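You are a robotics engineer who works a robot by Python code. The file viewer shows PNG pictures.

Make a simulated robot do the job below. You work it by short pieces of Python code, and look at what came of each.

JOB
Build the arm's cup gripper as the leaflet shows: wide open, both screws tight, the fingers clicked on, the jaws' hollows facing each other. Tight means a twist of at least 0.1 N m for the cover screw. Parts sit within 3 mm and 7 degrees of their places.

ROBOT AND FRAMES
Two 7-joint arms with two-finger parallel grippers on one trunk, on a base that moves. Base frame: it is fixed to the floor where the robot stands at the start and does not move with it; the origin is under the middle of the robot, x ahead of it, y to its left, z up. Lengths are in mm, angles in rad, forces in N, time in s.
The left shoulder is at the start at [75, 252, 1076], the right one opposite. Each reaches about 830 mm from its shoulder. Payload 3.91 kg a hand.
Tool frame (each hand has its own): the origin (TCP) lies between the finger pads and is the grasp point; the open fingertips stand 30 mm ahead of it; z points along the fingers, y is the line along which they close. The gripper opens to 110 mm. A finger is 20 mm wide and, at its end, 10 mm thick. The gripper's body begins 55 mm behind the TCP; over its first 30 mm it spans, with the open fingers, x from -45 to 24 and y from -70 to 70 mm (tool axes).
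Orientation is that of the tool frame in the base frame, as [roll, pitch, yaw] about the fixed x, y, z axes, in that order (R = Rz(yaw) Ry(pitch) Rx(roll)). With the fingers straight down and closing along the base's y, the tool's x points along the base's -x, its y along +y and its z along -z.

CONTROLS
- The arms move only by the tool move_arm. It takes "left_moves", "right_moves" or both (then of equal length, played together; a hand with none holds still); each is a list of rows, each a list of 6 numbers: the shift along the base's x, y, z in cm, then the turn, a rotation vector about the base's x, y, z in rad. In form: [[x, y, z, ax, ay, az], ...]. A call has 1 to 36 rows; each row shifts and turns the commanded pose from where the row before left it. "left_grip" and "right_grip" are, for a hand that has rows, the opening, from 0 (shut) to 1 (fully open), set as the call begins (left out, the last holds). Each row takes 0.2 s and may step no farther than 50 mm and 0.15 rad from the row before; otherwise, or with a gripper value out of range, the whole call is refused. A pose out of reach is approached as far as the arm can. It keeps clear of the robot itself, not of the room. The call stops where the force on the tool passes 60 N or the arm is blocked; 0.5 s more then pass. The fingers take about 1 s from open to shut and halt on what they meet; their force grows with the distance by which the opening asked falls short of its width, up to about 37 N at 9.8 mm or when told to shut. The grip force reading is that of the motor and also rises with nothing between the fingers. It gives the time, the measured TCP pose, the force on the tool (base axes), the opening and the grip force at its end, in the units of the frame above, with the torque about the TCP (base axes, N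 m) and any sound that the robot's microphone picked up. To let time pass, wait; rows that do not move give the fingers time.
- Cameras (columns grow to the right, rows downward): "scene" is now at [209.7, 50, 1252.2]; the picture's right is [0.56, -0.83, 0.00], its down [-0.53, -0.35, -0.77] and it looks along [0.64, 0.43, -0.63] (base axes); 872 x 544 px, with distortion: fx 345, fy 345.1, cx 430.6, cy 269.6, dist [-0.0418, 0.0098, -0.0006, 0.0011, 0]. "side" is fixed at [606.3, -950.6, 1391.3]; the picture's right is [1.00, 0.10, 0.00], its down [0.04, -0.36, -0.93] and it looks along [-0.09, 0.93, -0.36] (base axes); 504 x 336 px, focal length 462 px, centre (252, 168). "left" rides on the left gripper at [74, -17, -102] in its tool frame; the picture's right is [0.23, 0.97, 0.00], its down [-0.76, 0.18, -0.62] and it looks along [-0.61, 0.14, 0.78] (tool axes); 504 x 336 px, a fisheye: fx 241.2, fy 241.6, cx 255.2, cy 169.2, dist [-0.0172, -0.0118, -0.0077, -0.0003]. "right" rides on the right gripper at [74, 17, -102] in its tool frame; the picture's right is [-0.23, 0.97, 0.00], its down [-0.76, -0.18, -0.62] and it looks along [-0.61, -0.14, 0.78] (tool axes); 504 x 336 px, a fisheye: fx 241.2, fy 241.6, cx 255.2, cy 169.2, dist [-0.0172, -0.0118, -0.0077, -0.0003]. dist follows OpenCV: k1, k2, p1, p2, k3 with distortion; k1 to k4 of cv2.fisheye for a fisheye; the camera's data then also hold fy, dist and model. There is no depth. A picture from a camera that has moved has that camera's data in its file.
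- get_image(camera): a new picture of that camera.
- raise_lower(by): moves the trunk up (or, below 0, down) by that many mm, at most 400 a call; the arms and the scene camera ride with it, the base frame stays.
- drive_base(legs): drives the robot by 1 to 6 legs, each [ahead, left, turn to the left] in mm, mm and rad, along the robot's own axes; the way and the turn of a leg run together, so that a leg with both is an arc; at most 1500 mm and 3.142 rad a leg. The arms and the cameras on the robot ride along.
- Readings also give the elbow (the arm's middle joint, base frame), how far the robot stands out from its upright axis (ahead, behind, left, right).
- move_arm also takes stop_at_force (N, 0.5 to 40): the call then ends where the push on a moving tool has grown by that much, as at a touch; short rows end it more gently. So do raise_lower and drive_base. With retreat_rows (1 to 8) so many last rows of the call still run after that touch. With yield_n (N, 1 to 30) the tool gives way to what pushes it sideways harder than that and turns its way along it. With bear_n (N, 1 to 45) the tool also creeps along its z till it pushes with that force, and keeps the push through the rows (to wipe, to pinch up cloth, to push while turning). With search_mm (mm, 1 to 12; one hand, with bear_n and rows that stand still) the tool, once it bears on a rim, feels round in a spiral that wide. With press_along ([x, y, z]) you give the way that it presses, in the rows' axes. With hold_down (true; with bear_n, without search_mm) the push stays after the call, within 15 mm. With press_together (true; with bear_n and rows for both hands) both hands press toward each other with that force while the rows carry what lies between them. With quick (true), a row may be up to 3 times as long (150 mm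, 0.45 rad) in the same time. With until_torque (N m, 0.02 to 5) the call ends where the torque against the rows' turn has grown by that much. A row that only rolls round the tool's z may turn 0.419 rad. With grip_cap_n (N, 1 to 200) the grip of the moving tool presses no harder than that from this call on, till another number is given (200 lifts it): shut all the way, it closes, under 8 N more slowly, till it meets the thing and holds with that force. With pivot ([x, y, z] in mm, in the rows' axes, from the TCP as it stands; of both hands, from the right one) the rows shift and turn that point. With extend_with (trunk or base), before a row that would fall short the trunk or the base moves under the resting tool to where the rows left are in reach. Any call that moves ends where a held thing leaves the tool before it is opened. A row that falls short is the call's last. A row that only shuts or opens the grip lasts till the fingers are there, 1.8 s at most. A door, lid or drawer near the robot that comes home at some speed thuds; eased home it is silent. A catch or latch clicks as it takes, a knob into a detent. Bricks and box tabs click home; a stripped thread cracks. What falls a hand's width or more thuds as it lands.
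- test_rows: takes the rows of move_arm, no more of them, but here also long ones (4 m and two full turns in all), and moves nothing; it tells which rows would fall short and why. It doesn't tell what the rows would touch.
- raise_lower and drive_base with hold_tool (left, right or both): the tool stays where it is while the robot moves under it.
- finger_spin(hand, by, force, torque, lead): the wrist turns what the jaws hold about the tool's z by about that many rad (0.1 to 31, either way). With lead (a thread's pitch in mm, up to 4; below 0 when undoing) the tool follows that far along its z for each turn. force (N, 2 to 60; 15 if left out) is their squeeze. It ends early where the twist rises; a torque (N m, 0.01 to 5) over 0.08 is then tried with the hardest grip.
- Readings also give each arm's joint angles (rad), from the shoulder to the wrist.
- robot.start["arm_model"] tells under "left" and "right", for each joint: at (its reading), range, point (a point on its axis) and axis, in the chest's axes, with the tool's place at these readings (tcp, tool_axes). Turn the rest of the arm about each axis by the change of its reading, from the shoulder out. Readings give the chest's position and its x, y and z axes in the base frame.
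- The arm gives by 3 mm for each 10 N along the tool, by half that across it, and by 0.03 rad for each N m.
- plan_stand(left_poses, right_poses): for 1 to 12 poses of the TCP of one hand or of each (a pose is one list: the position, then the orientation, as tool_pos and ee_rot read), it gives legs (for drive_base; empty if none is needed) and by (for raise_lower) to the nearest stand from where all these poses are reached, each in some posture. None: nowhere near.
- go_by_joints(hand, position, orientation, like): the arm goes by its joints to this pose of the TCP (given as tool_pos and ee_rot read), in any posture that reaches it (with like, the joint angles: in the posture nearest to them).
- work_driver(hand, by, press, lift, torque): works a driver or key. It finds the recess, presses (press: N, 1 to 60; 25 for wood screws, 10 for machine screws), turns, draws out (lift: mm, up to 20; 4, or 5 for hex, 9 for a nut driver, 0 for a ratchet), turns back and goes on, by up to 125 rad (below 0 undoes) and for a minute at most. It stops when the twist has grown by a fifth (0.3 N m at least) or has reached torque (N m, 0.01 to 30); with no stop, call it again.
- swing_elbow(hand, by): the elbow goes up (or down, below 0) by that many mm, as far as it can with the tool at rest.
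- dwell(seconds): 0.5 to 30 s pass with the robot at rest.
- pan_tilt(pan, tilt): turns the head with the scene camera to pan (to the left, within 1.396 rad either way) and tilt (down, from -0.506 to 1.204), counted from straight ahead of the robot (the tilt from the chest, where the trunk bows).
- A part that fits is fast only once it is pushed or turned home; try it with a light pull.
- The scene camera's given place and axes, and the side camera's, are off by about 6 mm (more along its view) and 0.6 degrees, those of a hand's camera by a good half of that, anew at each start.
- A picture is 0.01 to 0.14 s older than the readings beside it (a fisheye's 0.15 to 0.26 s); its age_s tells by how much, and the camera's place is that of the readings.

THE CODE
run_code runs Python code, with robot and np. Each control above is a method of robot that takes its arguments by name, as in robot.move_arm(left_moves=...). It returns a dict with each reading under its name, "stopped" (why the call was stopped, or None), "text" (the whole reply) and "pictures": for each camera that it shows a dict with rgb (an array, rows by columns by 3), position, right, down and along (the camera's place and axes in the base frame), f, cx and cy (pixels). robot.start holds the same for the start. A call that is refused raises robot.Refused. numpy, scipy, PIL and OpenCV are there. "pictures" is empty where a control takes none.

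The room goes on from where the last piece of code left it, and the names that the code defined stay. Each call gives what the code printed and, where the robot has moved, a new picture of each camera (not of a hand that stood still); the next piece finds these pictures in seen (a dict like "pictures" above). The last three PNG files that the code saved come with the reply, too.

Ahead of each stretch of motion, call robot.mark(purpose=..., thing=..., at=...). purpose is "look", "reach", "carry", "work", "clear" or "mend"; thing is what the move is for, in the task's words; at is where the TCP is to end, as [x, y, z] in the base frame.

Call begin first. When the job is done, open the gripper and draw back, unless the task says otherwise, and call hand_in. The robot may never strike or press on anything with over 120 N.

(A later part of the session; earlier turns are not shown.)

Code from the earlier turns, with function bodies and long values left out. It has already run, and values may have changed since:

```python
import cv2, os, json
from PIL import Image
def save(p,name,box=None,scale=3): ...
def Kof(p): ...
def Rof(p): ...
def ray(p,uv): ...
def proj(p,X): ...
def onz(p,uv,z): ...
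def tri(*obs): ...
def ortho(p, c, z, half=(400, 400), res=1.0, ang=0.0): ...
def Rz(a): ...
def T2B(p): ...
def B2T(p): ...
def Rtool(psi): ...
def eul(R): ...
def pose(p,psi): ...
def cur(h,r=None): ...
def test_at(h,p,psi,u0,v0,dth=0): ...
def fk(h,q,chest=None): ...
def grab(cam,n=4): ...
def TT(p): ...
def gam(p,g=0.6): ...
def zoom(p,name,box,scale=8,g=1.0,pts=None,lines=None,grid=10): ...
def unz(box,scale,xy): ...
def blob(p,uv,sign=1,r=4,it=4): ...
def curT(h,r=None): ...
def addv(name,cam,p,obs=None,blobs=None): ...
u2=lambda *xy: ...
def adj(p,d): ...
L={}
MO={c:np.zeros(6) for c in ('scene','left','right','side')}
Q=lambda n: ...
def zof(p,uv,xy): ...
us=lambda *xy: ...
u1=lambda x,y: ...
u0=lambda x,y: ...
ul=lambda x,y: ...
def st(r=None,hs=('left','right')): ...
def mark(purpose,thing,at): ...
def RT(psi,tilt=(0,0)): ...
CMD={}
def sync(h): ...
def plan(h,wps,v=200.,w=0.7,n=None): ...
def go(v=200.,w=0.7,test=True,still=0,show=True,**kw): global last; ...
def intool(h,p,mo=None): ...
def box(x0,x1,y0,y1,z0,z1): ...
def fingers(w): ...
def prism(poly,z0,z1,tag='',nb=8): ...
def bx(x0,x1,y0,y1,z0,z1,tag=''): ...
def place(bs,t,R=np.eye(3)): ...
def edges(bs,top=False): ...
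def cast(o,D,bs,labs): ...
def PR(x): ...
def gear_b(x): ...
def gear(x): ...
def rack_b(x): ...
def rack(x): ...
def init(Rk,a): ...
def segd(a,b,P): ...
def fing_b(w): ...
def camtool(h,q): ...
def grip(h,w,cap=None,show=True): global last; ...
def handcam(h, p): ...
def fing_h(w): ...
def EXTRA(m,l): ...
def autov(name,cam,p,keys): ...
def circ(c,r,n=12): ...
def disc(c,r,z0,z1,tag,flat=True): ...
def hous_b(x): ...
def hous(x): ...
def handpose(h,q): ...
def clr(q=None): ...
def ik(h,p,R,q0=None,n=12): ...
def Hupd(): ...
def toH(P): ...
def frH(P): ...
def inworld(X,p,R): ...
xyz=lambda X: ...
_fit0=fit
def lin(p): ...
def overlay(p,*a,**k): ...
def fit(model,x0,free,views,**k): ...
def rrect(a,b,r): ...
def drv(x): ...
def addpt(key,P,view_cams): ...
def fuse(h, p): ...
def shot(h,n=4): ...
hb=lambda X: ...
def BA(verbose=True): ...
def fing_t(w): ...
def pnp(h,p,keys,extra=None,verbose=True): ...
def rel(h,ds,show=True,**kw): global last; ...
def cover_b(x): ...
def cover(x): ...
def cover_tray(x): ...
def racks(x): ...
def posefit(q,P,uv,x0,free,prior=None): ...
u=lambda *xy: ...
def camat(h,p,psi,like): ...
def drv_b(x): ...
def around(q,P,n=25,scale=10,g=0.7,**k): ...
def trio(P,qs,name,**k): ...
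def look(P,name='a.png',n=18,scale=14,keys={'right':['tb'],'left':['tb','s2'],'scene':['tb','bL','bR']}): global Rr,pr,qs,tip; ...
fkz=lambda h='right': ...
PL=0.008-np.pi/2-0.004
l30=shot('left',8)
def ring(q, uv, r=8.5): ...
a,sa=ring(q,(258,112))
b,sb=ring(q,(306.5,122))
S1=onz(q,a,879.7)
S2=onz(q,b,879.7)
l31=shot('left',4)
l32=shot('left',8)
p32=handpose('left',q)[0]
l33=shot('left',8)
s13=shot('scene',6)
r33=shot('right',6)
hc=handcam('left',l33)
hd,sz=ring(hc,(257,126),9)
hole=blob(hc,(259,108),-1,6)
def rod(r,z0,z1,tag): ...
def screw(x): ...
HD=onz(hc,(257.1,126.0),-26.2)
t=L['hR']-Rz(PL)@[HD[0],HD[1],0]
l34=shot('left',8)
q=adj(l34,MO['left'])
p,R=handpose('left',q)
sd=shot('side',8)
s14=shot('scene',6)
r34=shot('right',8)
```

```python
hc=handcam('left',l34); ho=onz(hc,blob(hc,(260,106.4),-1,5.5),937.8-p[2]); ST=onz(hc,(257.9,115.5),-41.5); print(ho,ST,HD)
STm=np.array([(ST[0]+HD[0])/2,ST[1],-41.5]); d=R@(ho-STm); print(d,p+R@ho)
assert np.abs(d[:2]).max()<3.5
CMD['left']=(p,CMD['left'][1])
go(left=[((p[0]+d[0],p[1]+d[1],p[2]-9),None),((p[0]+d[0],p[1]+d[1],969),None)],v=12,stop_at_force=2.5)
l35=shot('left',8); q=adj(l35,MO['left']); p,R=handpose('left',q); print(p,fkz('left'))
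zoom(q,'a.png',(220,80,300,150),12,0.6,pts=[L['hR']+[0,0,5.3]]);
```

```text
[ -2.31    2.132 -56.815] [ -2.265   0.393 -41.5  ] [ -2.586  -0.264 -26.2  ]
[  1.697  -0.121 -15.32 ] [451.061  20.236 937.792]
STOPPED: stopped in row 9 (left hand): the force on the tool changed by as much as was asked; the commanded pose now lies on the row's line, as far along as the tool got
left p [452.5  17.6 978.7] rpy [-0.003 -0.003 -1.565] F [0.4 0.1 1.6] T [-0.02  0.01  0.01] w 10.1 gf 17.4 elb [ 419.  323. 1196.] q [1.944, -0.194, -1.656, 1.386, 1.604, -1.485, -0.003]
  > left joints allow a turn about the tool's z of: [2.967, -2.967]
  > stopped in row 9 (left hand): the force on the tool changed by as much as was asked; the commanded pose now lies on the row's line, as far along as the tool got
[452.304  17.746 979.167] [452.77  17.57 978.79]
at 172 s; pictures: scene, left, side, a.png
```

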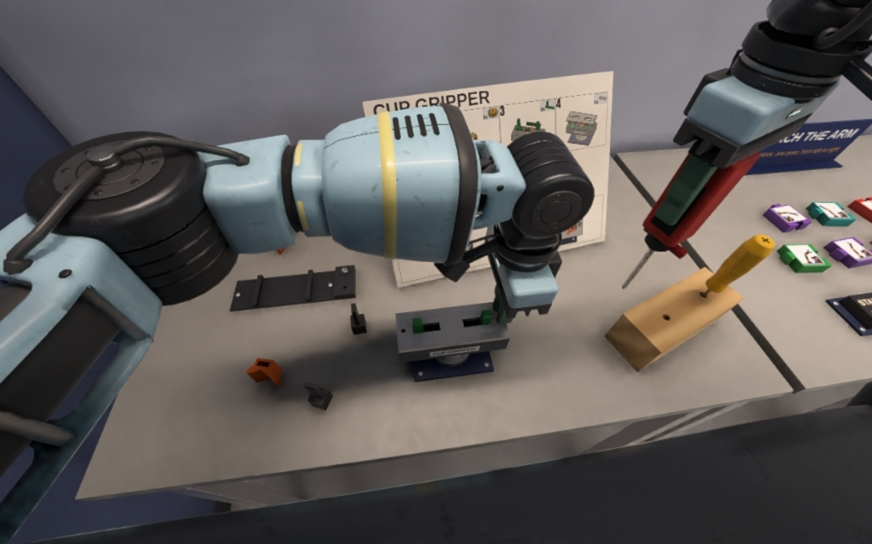

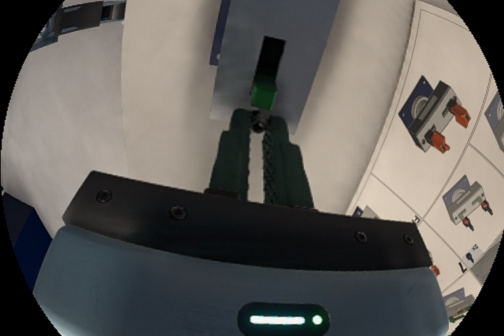

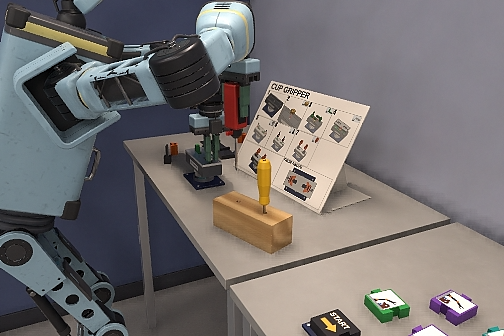

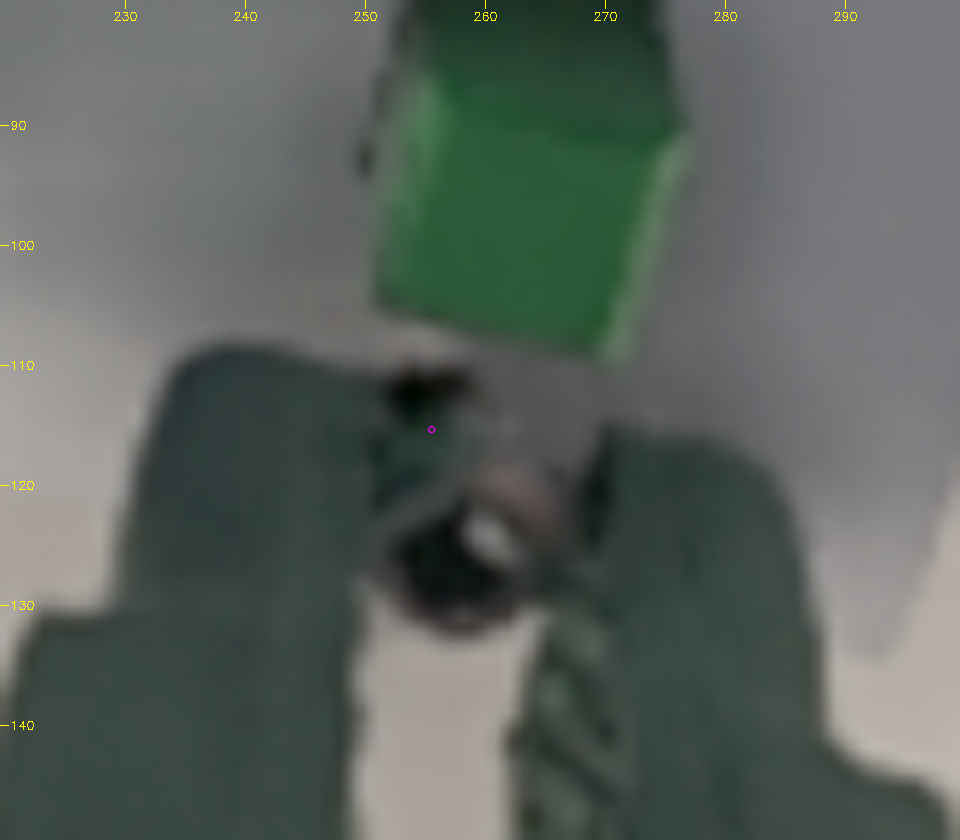

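```python
rel('left',[(-0.3,0.1,1.0),(-0.7,0.3,0.3),(0,0,0),(0,0,0)])
l36=shot('left',8); q=adj(l36,MO['left']); p,R=handpose('left',q); print(p,fkz('left'))
zoom(q,'a.png',(220,80,300,150),12,0.6,pts=[L['hR']+[0,0,5.3]]);
def shift(a,b,box):
    g=lambda p:cv2.GaussianBlur(np.log(p['rgb'].astype(np.float32).mean(2)+10),(0,0),1)
    A=g(a)[box[1]:box[3],box[0]:box[2]]; M=np.array([[1,0,box[0]],[0,1,box[1]]],np.float32)
    _,M=cv2.findTransformECC(A,g(b),M,cv2.MOTION_TRANSLATION); return M[:,2]-box[:2]
print(shift(l35,l36,(240,30,300,108)))
```

```text
left p [451.3  17.7 980.2] rpy [-0.003 -0.003 -1.565] F [0.6 0.4 0.2] T [ 0.03 -0.02  0.  ] w 10.1 gf 17.0 elb [ 419.  323. 1196.] q [1.946, -0.192, -1.655, 1.391, 1.604, -1.487, 0.0]
  > left_mean force: [-0.24, -0.07, 0.47]
  > right_mean force: [-0.44, 0.01, -2.75]
  > left joints allow a turn about the tool's z of: [2.967, -2.967]
[451.599  17.543 979.488] [452.4   18.27 979.76]
[1.472 0.165]
at 173 s; pictures: scene, side, a.png
```

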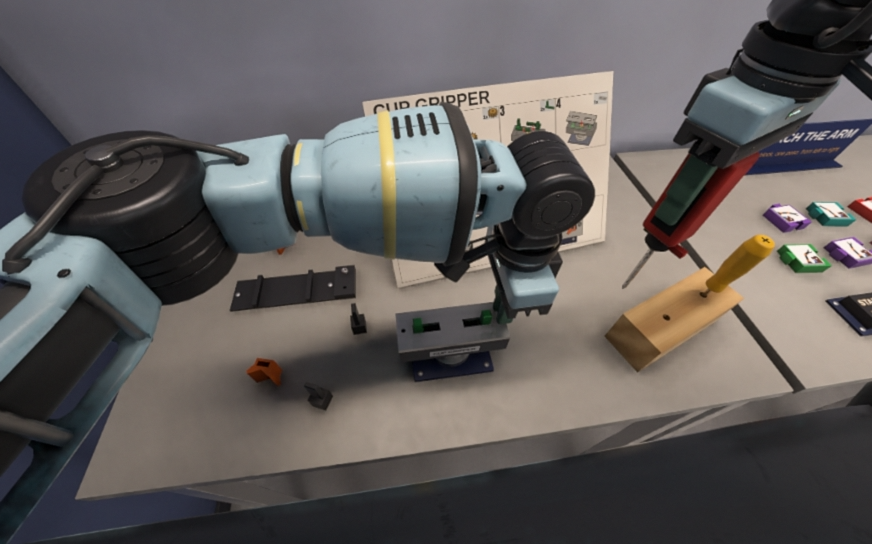

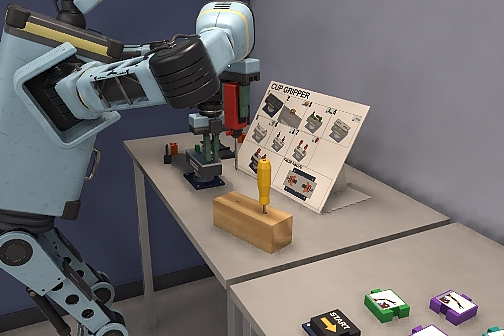

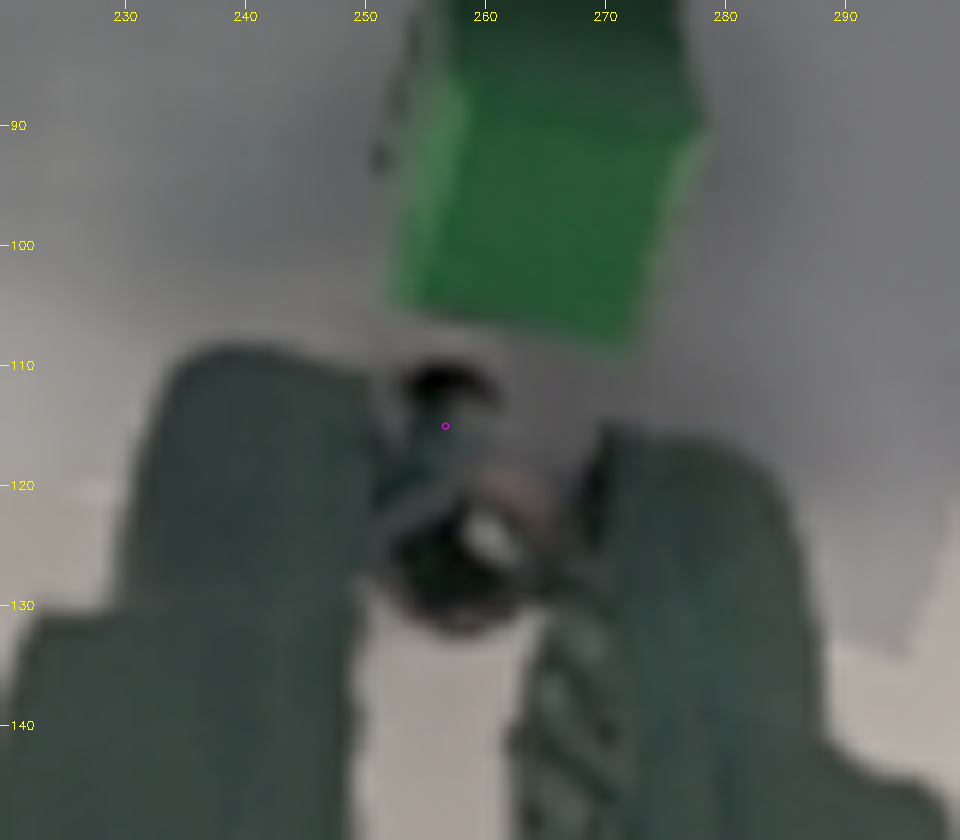

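```python
rel('left',[(-0.4,0.6,0),(0,0,-0.5)]+[(0,0,-1.5)]*6,stop_at_force=2.5)
l37=shot('left',8); q=adj(l37,MO['left']); p,R=handpose('left',q); print(p,fkz('left'))
zoom(q,'a.png',(220,80,300,150),12,0.6,pts=[L['hR']+[0,0,5.3]]);
```

```text
STOPPED: stopped in row 8 (left hand): the force on the tool changed by as much as was asked; the commanded pose now lies on the row's line, as far along as the tool got
left p [451.7  17.7 973.8] rpy [-0.003 -0.001 -1.565] F [-1.8  1.1  0.8] T [-0.03  0.02  0.01] w 10.1 gf 17.2 elb [ 421.  323. 1188.] q [1.934, -0.192, -1.663, 1.393, 1.593, -1.48, 0.003]
  > left joints allow a turn about the tool's z of: [2.967, -2.967]
  > stopped in row 8 (left hand): the force on the tool changed by as much as was asked; the commanded pose now lies on the row's line, as far along as the tool got
[451.15   17.408 973.478] [451.54  18.61 973.01]
at 176 s; pictures: scene, left, side, a.png
```

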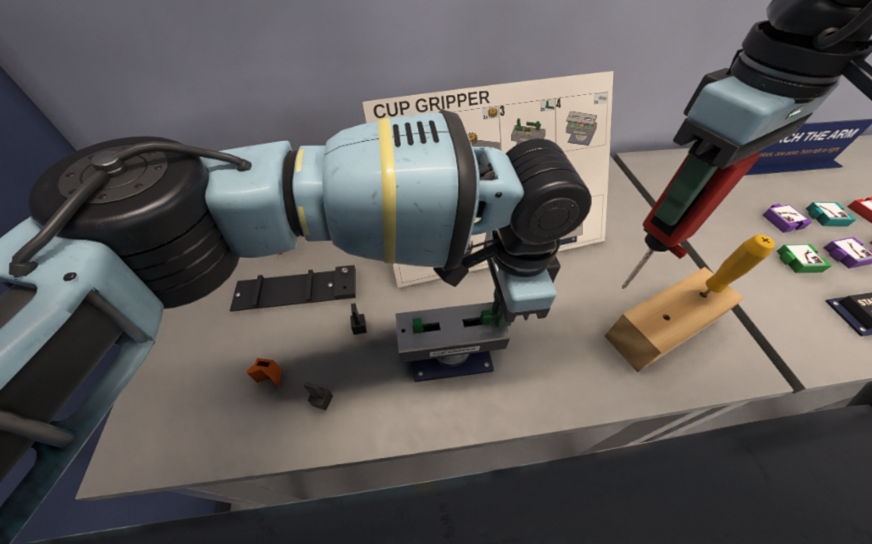

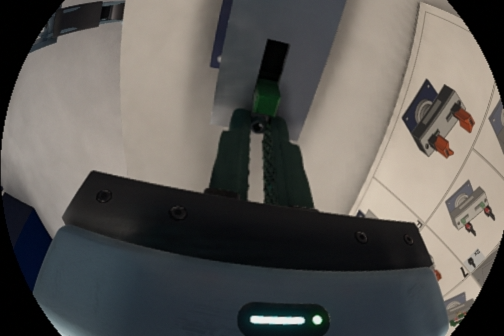

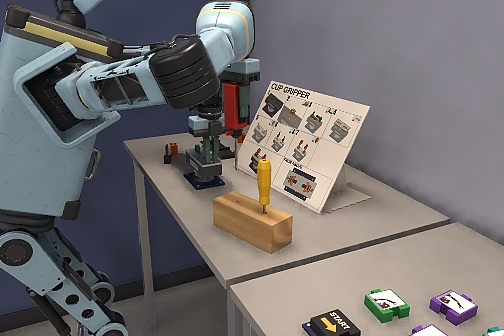

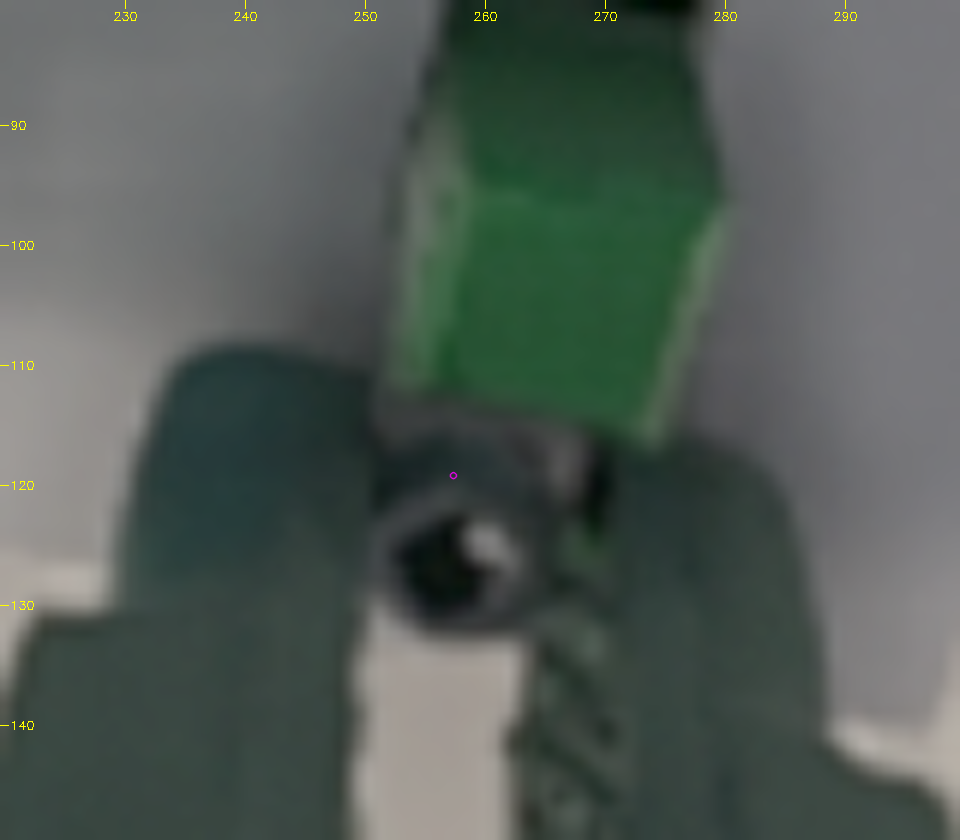

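```python
rel('left',[(-0.25,0.2,0),(-0.2,0.15,0)]+[(0,0,0)]*3,bear_n=3); print(fkz('left'))
l38=shot('left',8); q=adj(l38,MO['left']); p,R=handpose('left',q); print(p)
zoom(q,'a.png',(220,80,300,150),12,0.6,pts=[L['hR']+[0,0,5.3]]);
```

```text
left p [451.7  18.1 973.4] rpy [-0.003 -0.001 -1.565] F [-1.3  0.6  3.3] T [0.04 0.   0.01] w 10.0 gf 17.0 elb [ 421.  323. 1188.] q [1.932, -0.19, -1.663, 1.395, 1.592, -1.48, 0.003]
  > left_mean force: [-0.94, 0.43, 3.22]
  > right_mean force: [-0.07, -0.38, -3.21]
  > left joints allow a turn about the tool's z of: [2.967, -2.967]
[451.26  19.34 972.31]
[451.145  17.666 973.074]
at 177 s; pictures: scene, side, a.png
```

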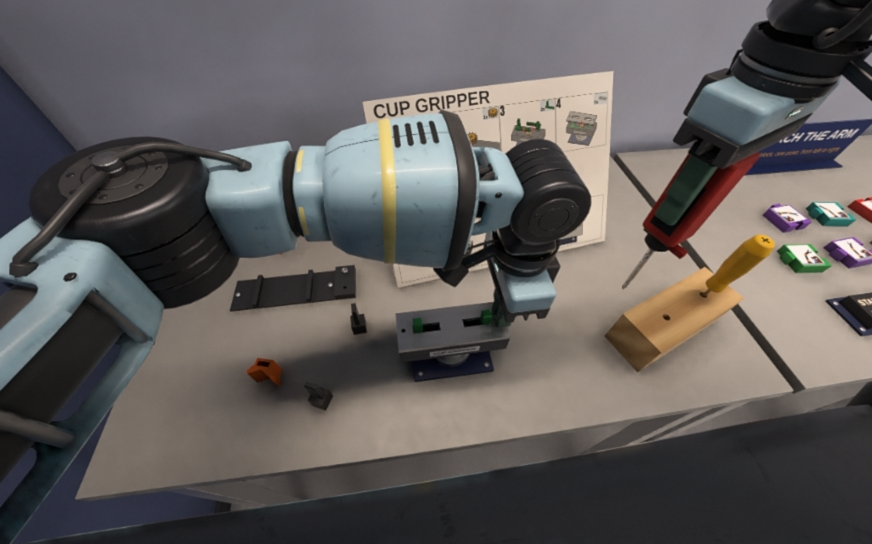

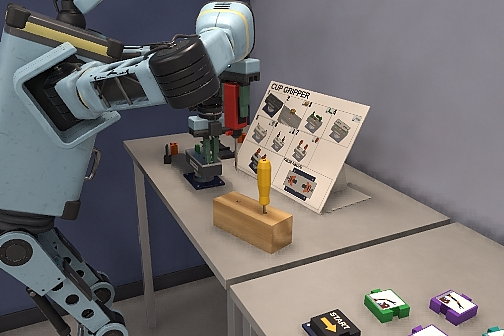

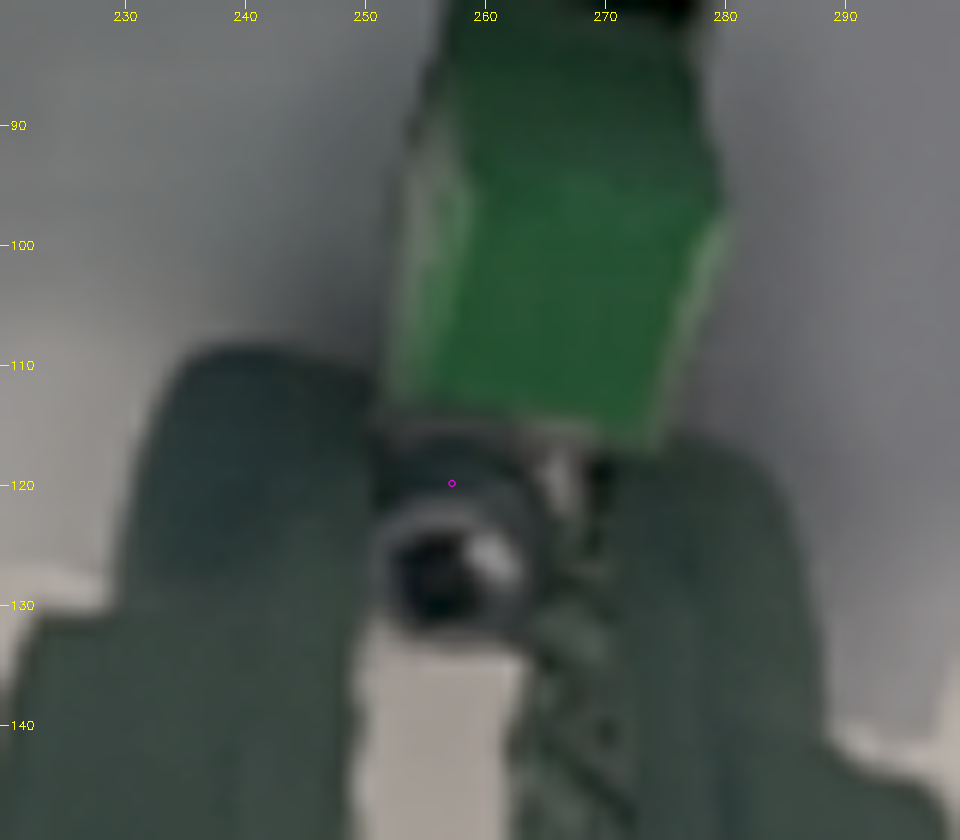

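```python
mark('clear','first cover screw',(451,18,1010))
grip('left',22,show=False)
CMD['left']=(np.array([451.2,18,972.3]),CMD['left'][1])
l39=shot('left',6); zoom(l39,'b.png',(220,80,300,150),10,0.6)
mark('reach','second cover screw',(614.5,252,905))
go(left=[((451.2,18,1005),None),((480,80,1025),None),((590,240,985),None),((614.3,252,925),None)],v=200,still=2)
l40=shot('left',8); q=pnp('left',l40,['tb']); p,R=handpose('left',q); print(p,fkz('left'))
zoom(q,'a.png',(190,50,340,180),8,0.7,pts=[S2]);
s15=shot('scene',8); r40=shot('right',8)
trio(L['hR']+[0,0,12],[pnp('scene',s15,['bL','bR']),pnp('right',r40,['bR'])],'c.png',n=18,scale=14,pts=[L['hR']+[0,0,5.3],L['hR']+[0,0,14.5]])
```

```text
left p [613.9 251.7 924.1] rpy [-0.003 -0.001 -1.565] F [-0.1  0.5 -0.1] T [0. 0. 0.] w 22.1 gf 0.1 elb [ 420.  486. 1159.] q [1.841, 0.307, -1.669, 1.3, 1.525, -1.428, -0.579]
  > left_mean force: [-0.12, 0.1, 0.27]
  > right_mean force: [0.15, 0.21, -2.88]
  > left joints allow a turn about the tool's z of: [2.269, -3.491]
pnp [ 1.3 -0.1  0. ] max res 0.3
[614.914 251.952 924.12 ] [614.36 252.63 924.42]
pnp [ 0.  -0.1  0. ] max res 0.1
pnp [ 0.1  0.  -0.1] max res 0.1
at 180 s; pictures: scene, left, side, b.png, a.png, c.png
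```

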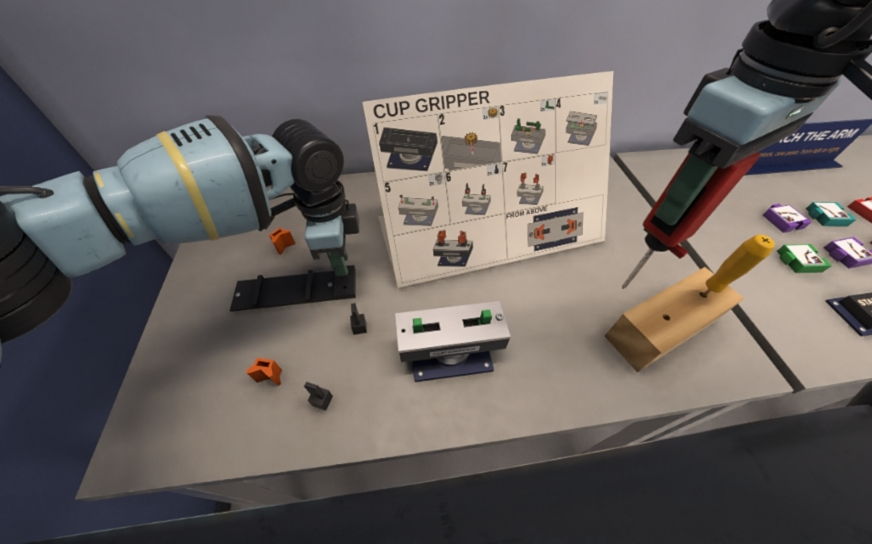

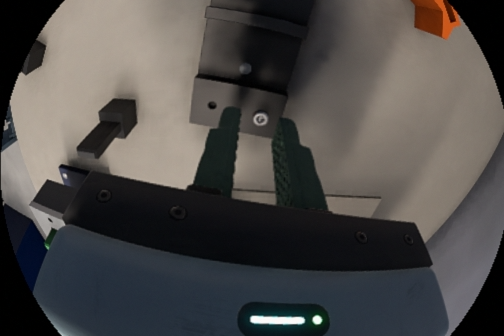

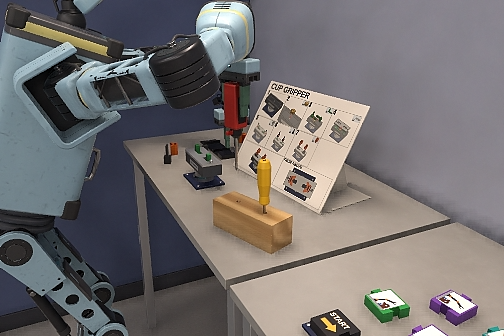

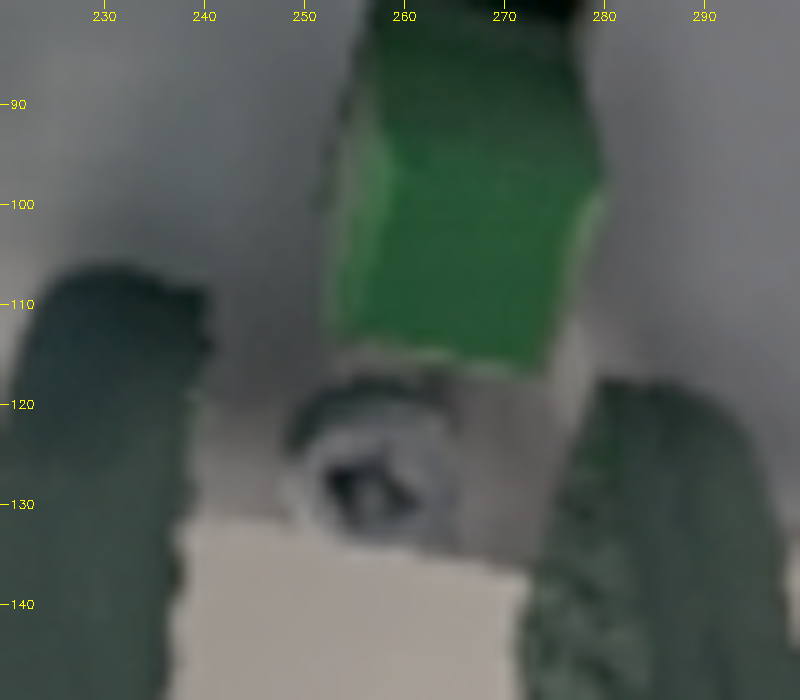

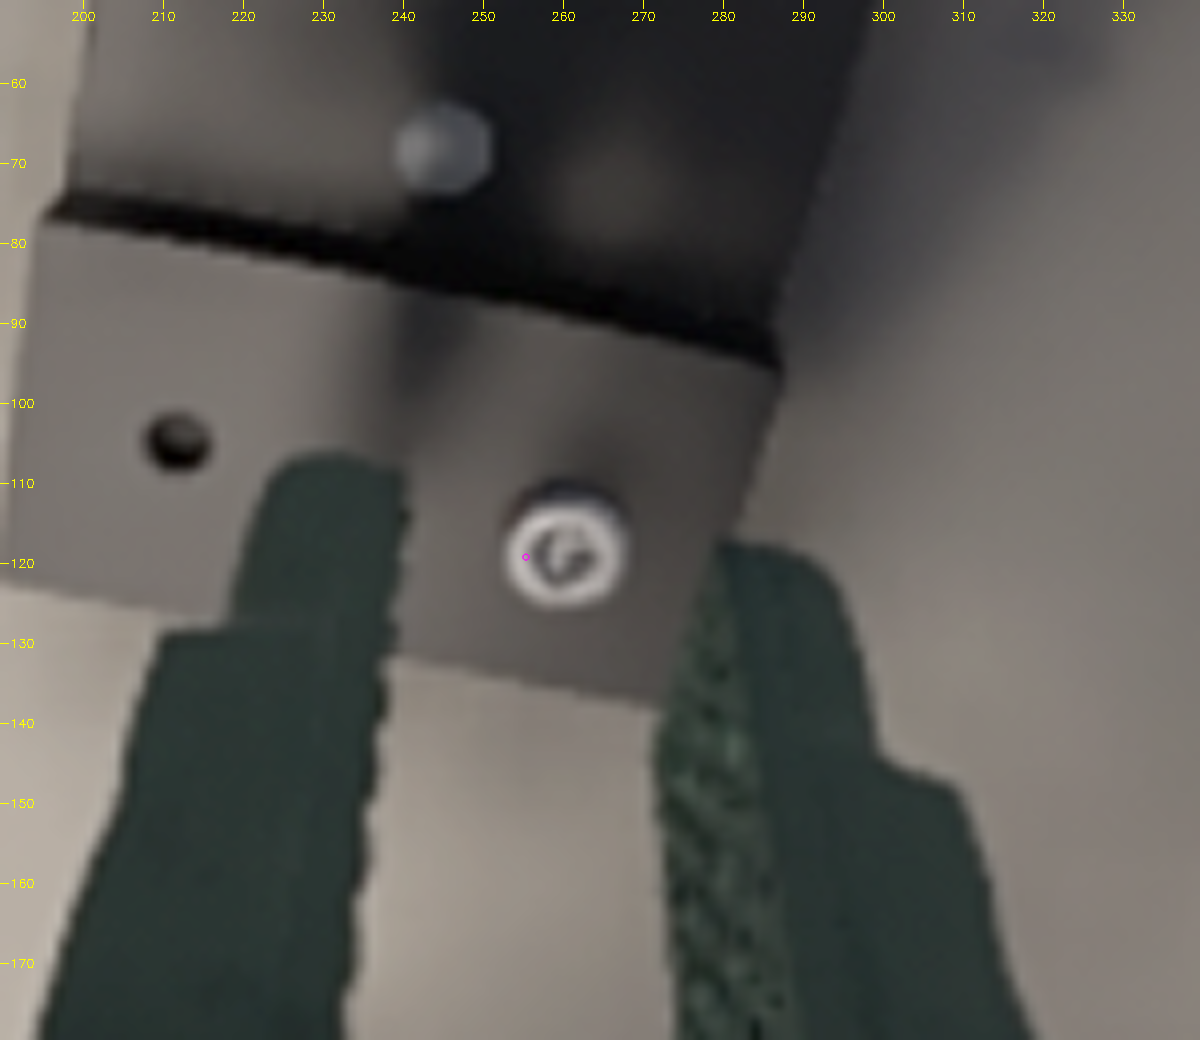

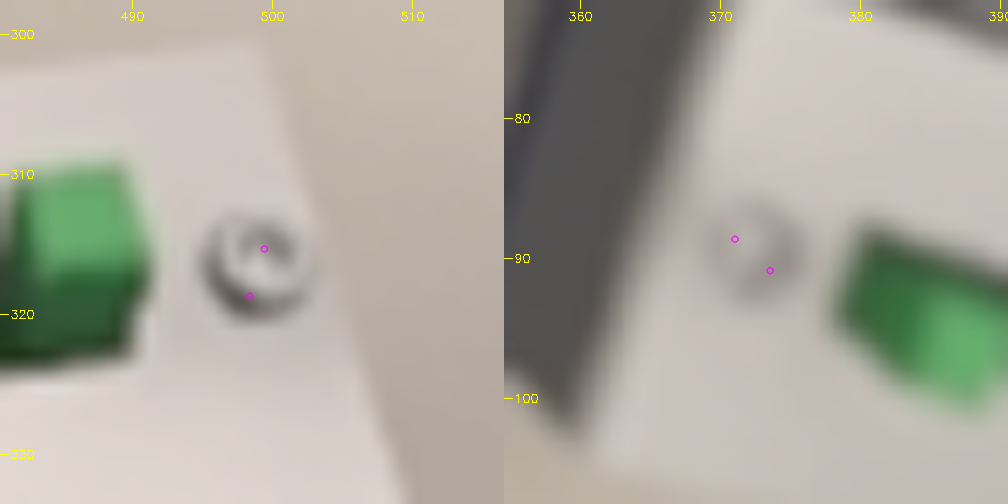

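```python
hc=handcam('left',l40); p=np.array([613.9,252,924.2]); hd=onz(hc,ring(hc,(260,119))[0],879.7-p[2]); S2=p+R@hd; print(hd,S2)
CMD['left']=(p,CMD['left'][1])
go(left=[((S2[0]-0.3,S2[1]+2.3,905.2),None)],v=60,still=0)
grip('left',0,16)
l41=shot('left',8); p41=handpose('left',adj(l41,MO['left']))[0]; print(p41,fkz('left'))
mark('carry','second cover screw',(450,156,973))
go(left=[((CMD['left'][0][0],CMD['left'][0][1],925),None)],v=35,still=1)
l42=shot('left',8); print(handpose('left',adj(l42,MO['left']))[0],fkz('left'))
Image.fromarray(np.hstack([zoom(x,None,(235,100,285,150),14,0.6) for x in (l41,l42)])).save('a.png')
```

```text
[  1.421   2.665 -44.5  ] [616.46  250.558 879.694]
left p [617.3 252.3 905. ] rpy [-0.003 -0.001 -1.565] F [ 0.2 -0.1  1.1] T [ 0.    0.   -0.04] w 22.1 gf 0.2 elb [ 420.  486. 1146.] q [1.81, 0.297, -1.677, 1.271, 1.504, -1.403, -0.595]
  > left joints allow a turn about the tool's z of: [2.269, -3.491]
left p [616.4 253.9 905.5] rpy [-0.003 -0.001 -1.565] F [ 0.2 -0.1  0.7] T [ 0.03 -0.02  0.  ] w 10.2 gf 19.0 elb [ 420.  486. 1146.] q [1.808, 0.297, -1.677, 1.272, 1.503, -1.403, -0.592]
  > left_mean force: [-0.01, -0.04, 0.21]
  > right_mean force: [-0.06, 0.07, -3.28]
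  > left joints allow a turn about the tool's z of: [2.269, -3.491]
[615.738 253.266 905.489] [616.05 253.45 904.67]
left p [616.2 251.2 925.1] rpy [-0.005 -0.001 -1.562] F [-0.2 -0.1 -0.7] T [-0.01  0.01 -0.03] w 10.2 gf 18.7 elb [ 423.  488. 1160.] q [1.85, 0.304, -1.681, 1.292, 1.536, -1.422, -0.585]
  > left joints allow a turn about the tool's z of: [2.269, -3.491]
[616.21  251.841 924.571] [616.01 253.33 924.07]
at 183 s; pictures: scene, left, side, a.png
```

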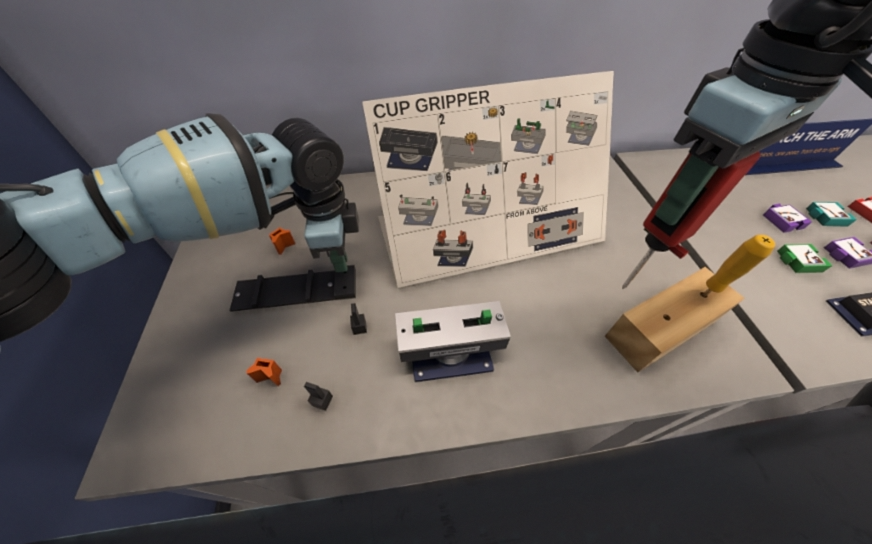

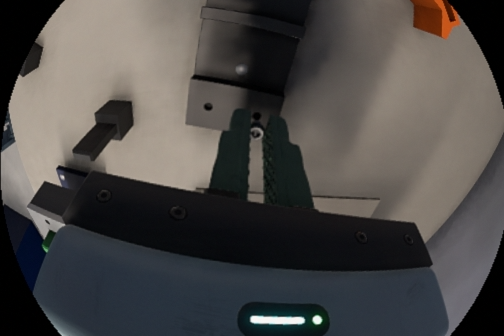

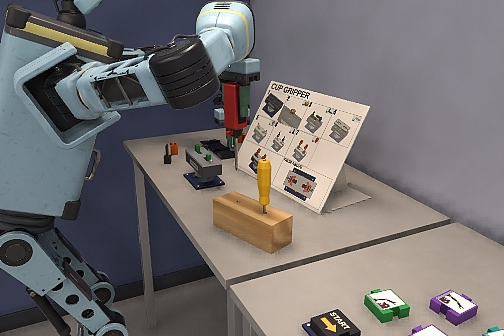

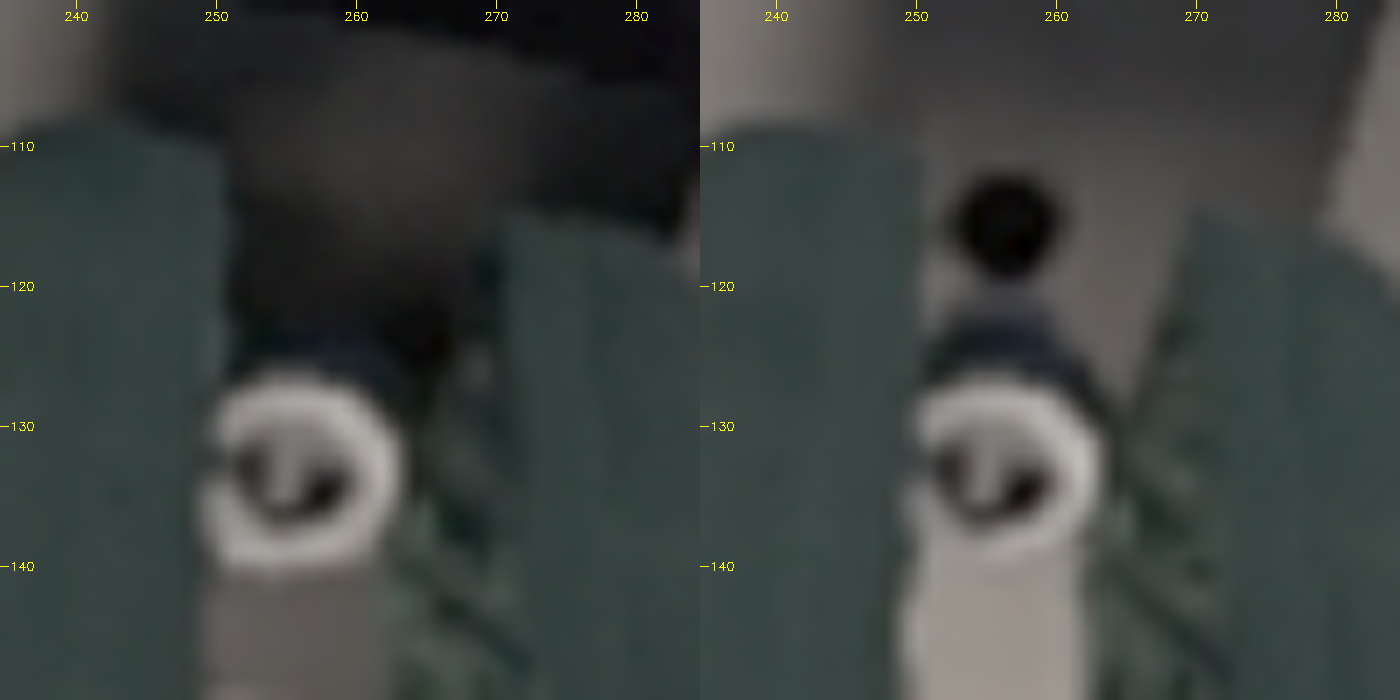

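```python
hc=handcam('left',l42); ST=onz(hc,(256.4,122.8),-41.0)+[0.3,0,0]; HD=onz(hc,(255.3,133.0),-25.6); print(ST,HD)
t=L['hL']-Rz(PL)@[ST[0],ST[1],0]+[0,0.3,0]
go(left=[((600,243,985),None),((490,178,1035),None),((t[0],t[1],1018),None),((t[0],t[1],988),None)],v=170,still=2)
l43=shot('left',8); q=adj(l43,MO['left']); p,R=handpose('left',q); print(t,p,fkz('left'))
zoom(q,'a.png',(220,90,300,160),12,0.7,pts=[L['hL']+[0,0,5.3],p+R@ST,p+R@ST*[1,1,0]+[0,0,937.8-p[2]]]);
```

```text
[  3.254   0.609 -41.   ] [  2.02   -0.297 -25.6  ]
left p [450.  156.8 988.2] rpy [-0.004  0.    -1.564] F [0.3 0.7 0. ] T [-0.04  0.03 -0.02] w 10.2 gf 18.7 elb [ 428.  467. 1198.] q [1.951, 0.234, -1.639, 1.843, 1.578, -1.504, 0.026]
  > left_mean force: [0.18, -0.06, -0.49]
  > right_mean force: [-0.31, -0.16, -2.82]
  > left joints allow a turn about the tool's z of: [2.967, -2.967]
[449.275 157.573 932.672] [449.579 157.472 987.622] [451.38 156.   988.43]
at 186 s; pictures: scene, left, side, a.png
```

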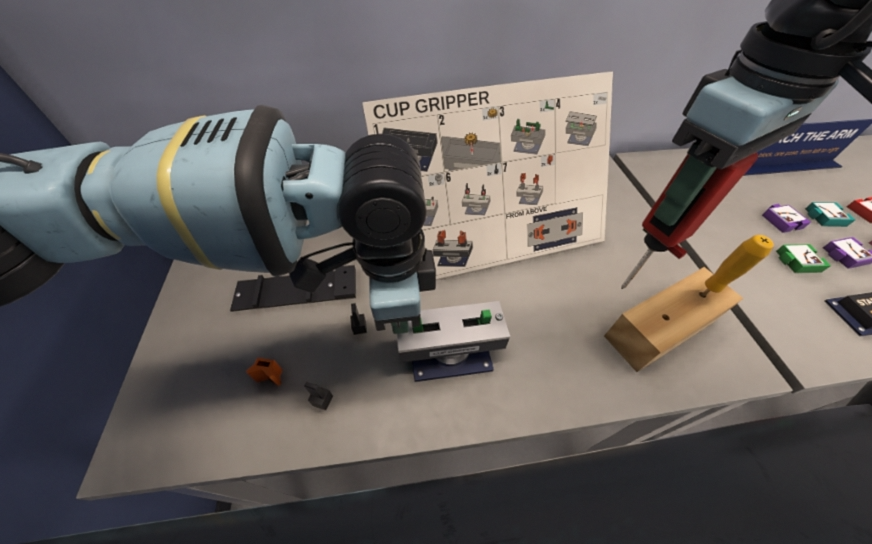

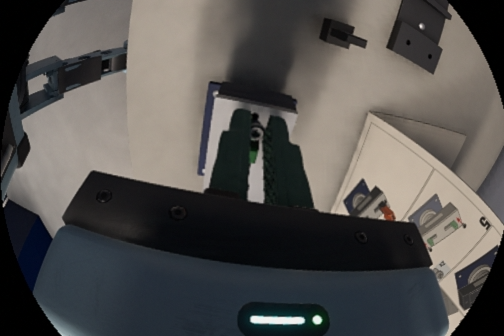

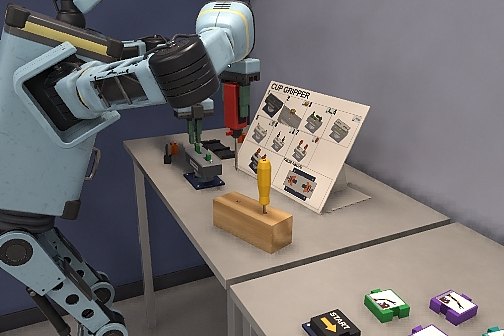

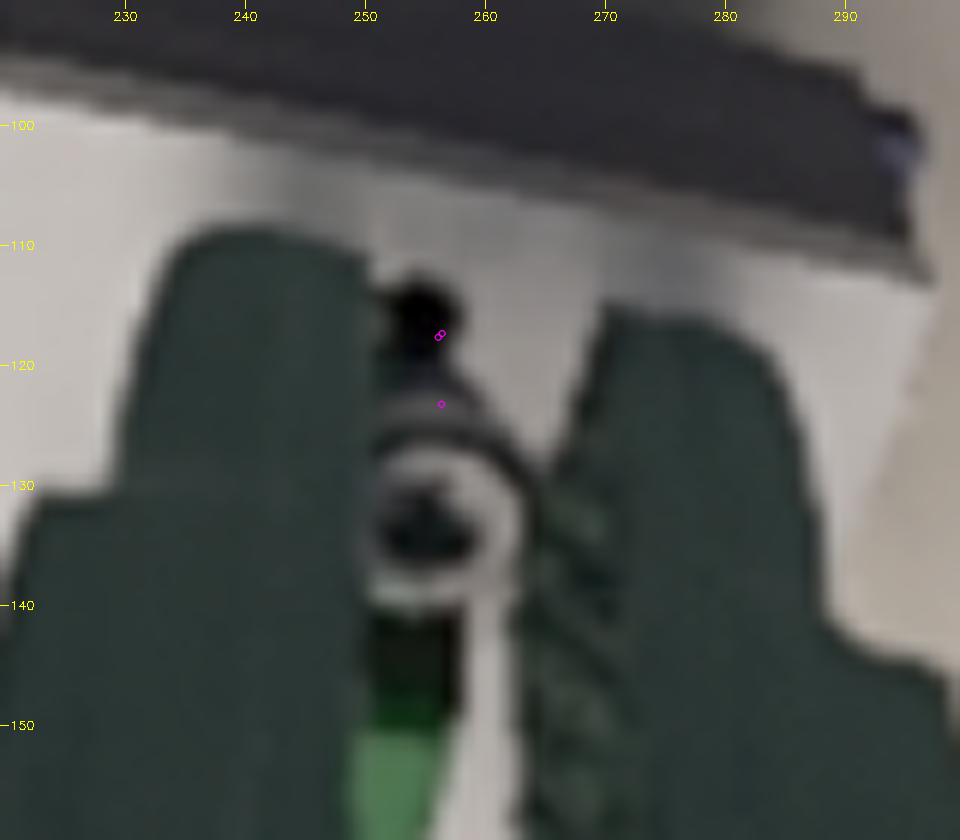

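```python
rel('left',[(-0.7,0.3,-2),(-0.6,0.2,-3),(0,0,-2.5)]+[(0,0,-1.8)]*6,stop_at_force=2.5)
l44=shot('left',8); q=adj(l44,MO['left']); p,R=handpose('left',q); print(p,fkz('left'))
zoom(q,'a.png',(220,90,300,160),12,0.7,pts=[L['hL']+[0,0,5.3],p+R@ST]);
```

```text
STOPPED: stopped in row 9 (left hand): the force on the tool changed by as much as was asked; the commanded pose now lies on the row's line, as far along as the tool got
left p [450.1 157.3 971.6] rpy [-0.004  0.    -1.563] F [ 2.6 -0.   1.4] T [-0.03 -0.1  -0.02] w 10.2 gf 14.4 elb [ 430.  466. 1191.] q [1.934, 0.234, -1.67, 1.845, 1.552, -1.475, 0.033]
  > left joints allow a turn about the tool's z of: [2.967, -2.967]
  > stopped in row 9 (left hand): the force on the tool changed by as much as was asked; the commanded pose now lies on the row's line, as far along as the tool got
[449.849 157.395 971.496] [450.75 156.88 972.21]
at 188 s; pictures: scene, left, side, a.png
```

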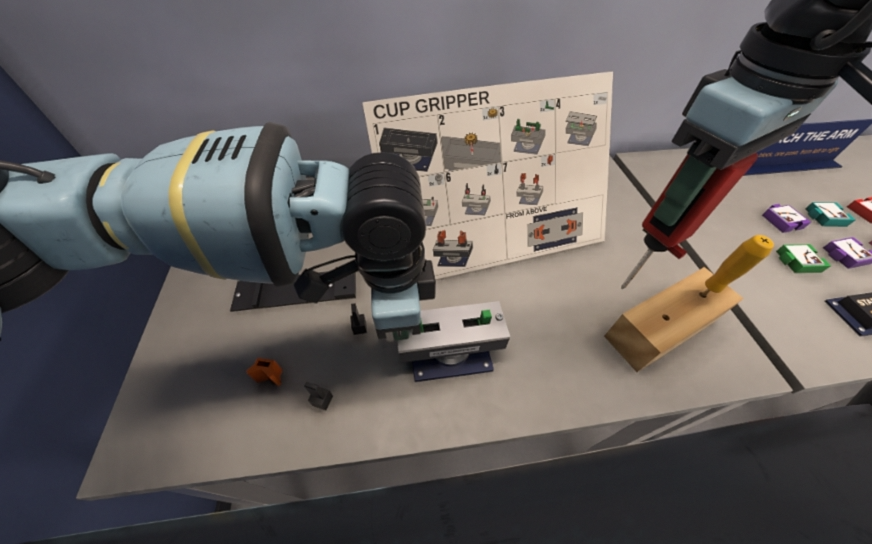

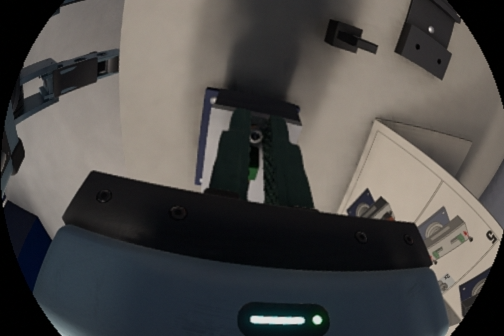

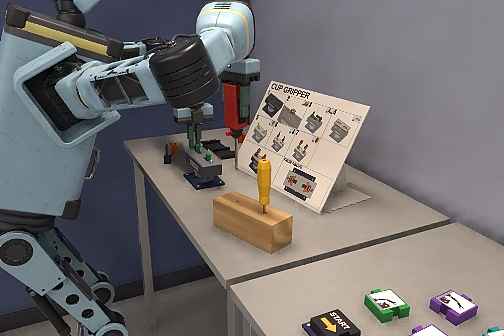

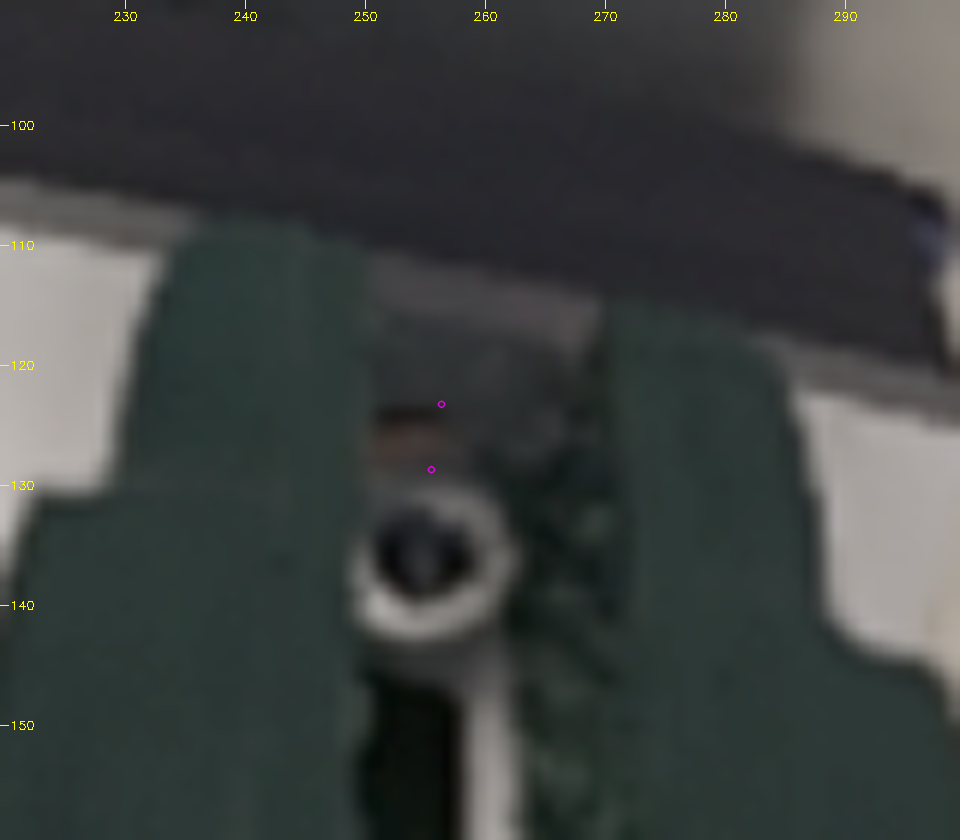

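```python
def fin_b(x): return [bx(-x['bx'],x['bx'],-x['by'],x['by'],0,x['bh'],'b'),bx(-x['tx'],x['tx'],x['o']-x['ty'],x['o']+x['ty'],1,x['th'],'t')]
def fin(x): return place(fin_b(x),xyz(x),PR(x))
q30=pnp('left',l30,['tb']); q40=adj(l40,MO['left']); q43=adj(l43,MO['left'])
F0=dict(x=515,y=232,z=860,a=-0.1,bx=11,by=11,bh=20,tx=8,ty=3,o=0,th=58)
print(tri((Q('s1'),unz((110,180),5,(1123,535))),(Q('l1'),unz((170,0),6,(113,568)))),tri((Q('s1'),unz((110,180),5,(805,1055))),(Q('l1'),unz((170,0),6,(540,42)))))
print(tri((Q('s1'),unz((110,180),5,(508,902))),(Q('l1'),unz((170,0),6,(863,396)))),tri((Q('s1'),unz((110,180),5,(673,91))),(Q('l21'),(408.5,138))))
t=tri((Q('s1'),unz((110,180),5,(1123,535))),(Q('l1'),unz((170,0),6,(113,568))))[0]
vs=[(Q('s1'),.6,None),(Q('l1'),.6,None),(q30,.6,None),(Q('l26'),.6,None),(Q('r6'),.95,None)]
F1=_fit0(fin,{**F0,'x':t[0],'y':t[1],'th':t[2]-860},['x','y','a'],vs,band=4)
F1=_fit0(fin,F1,['x','y','z','a','bx','by','bh','tx','ty','o','th'],vs,name='a.png',scale=5,g=0.5)
t=tri((Q('s1'),unz((110,180),5,(805,1055))),(Q('l1'),unz((170,0),6,(540,42))))[0]
vs=[(Q('s1'),.6,None),(Q('l1'),.6,None),(Q('s6'),.6,None),(Q('l26'),.6,None),(Q('r11'),.95,None)]
F2=_fit0(fin,{**F1,'x':t[0],'y':t[1],'a':0.95},['x','y','a'],vs,band=4)
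F2=_fit0(fin,F2,['x','y','z','a','bx','by','bh','tx','ty','o','th'],vs,name='b.png',scale=5,g=0.5)
zoom(q30,'c.png',(105,85,185,170),10,0.45);
```

```text
pnp [-0.5  0.1  0.1] max res 0.1
(array([506.2, 225.9, 920. ]), array([0.1, 0.1])) (array([394.4, 280.3, 919.8]), array([0.2, 0.2]))
(array([445.2, 359.3, 894. ]), array([0.1, 0.1])) (array([712.3, 377.9, 893.1]), array([0.1, 0.1]))
rms 13.4 it 4  x=506.48(0.03) y=226.30(0.04) a=0.023(0.004)
rms 7.3 it 5  x=506.19(0.02) y=226.21(0.03) z=859.45(0.06) a=0.063(0.002) bx=10.78(0.02) by=10.97(0.03) bh=24.94(0.09) tx=8.88(0.03) ty=3.30(0.03) o=-0.03(0.03) th=61.39(0.09)
rms 6.8 it 4  x=394.25(0.02) y=280.17(0.02) a=1.146(0.002)
rms 6.0 it 4  x=394.36(0.02) y=280.41(0.03) z=858.24(0.10) a=1.145(0.002) bx=10.81(0.04) by=10.95(0.02) bh=25.06(0.14) tx=8.63(0.07) ty=3.46(0.03) o=-0.10(0.03) th=62.02(0.14)
at 188 s; pictures: a.png, b.png, c.png
```

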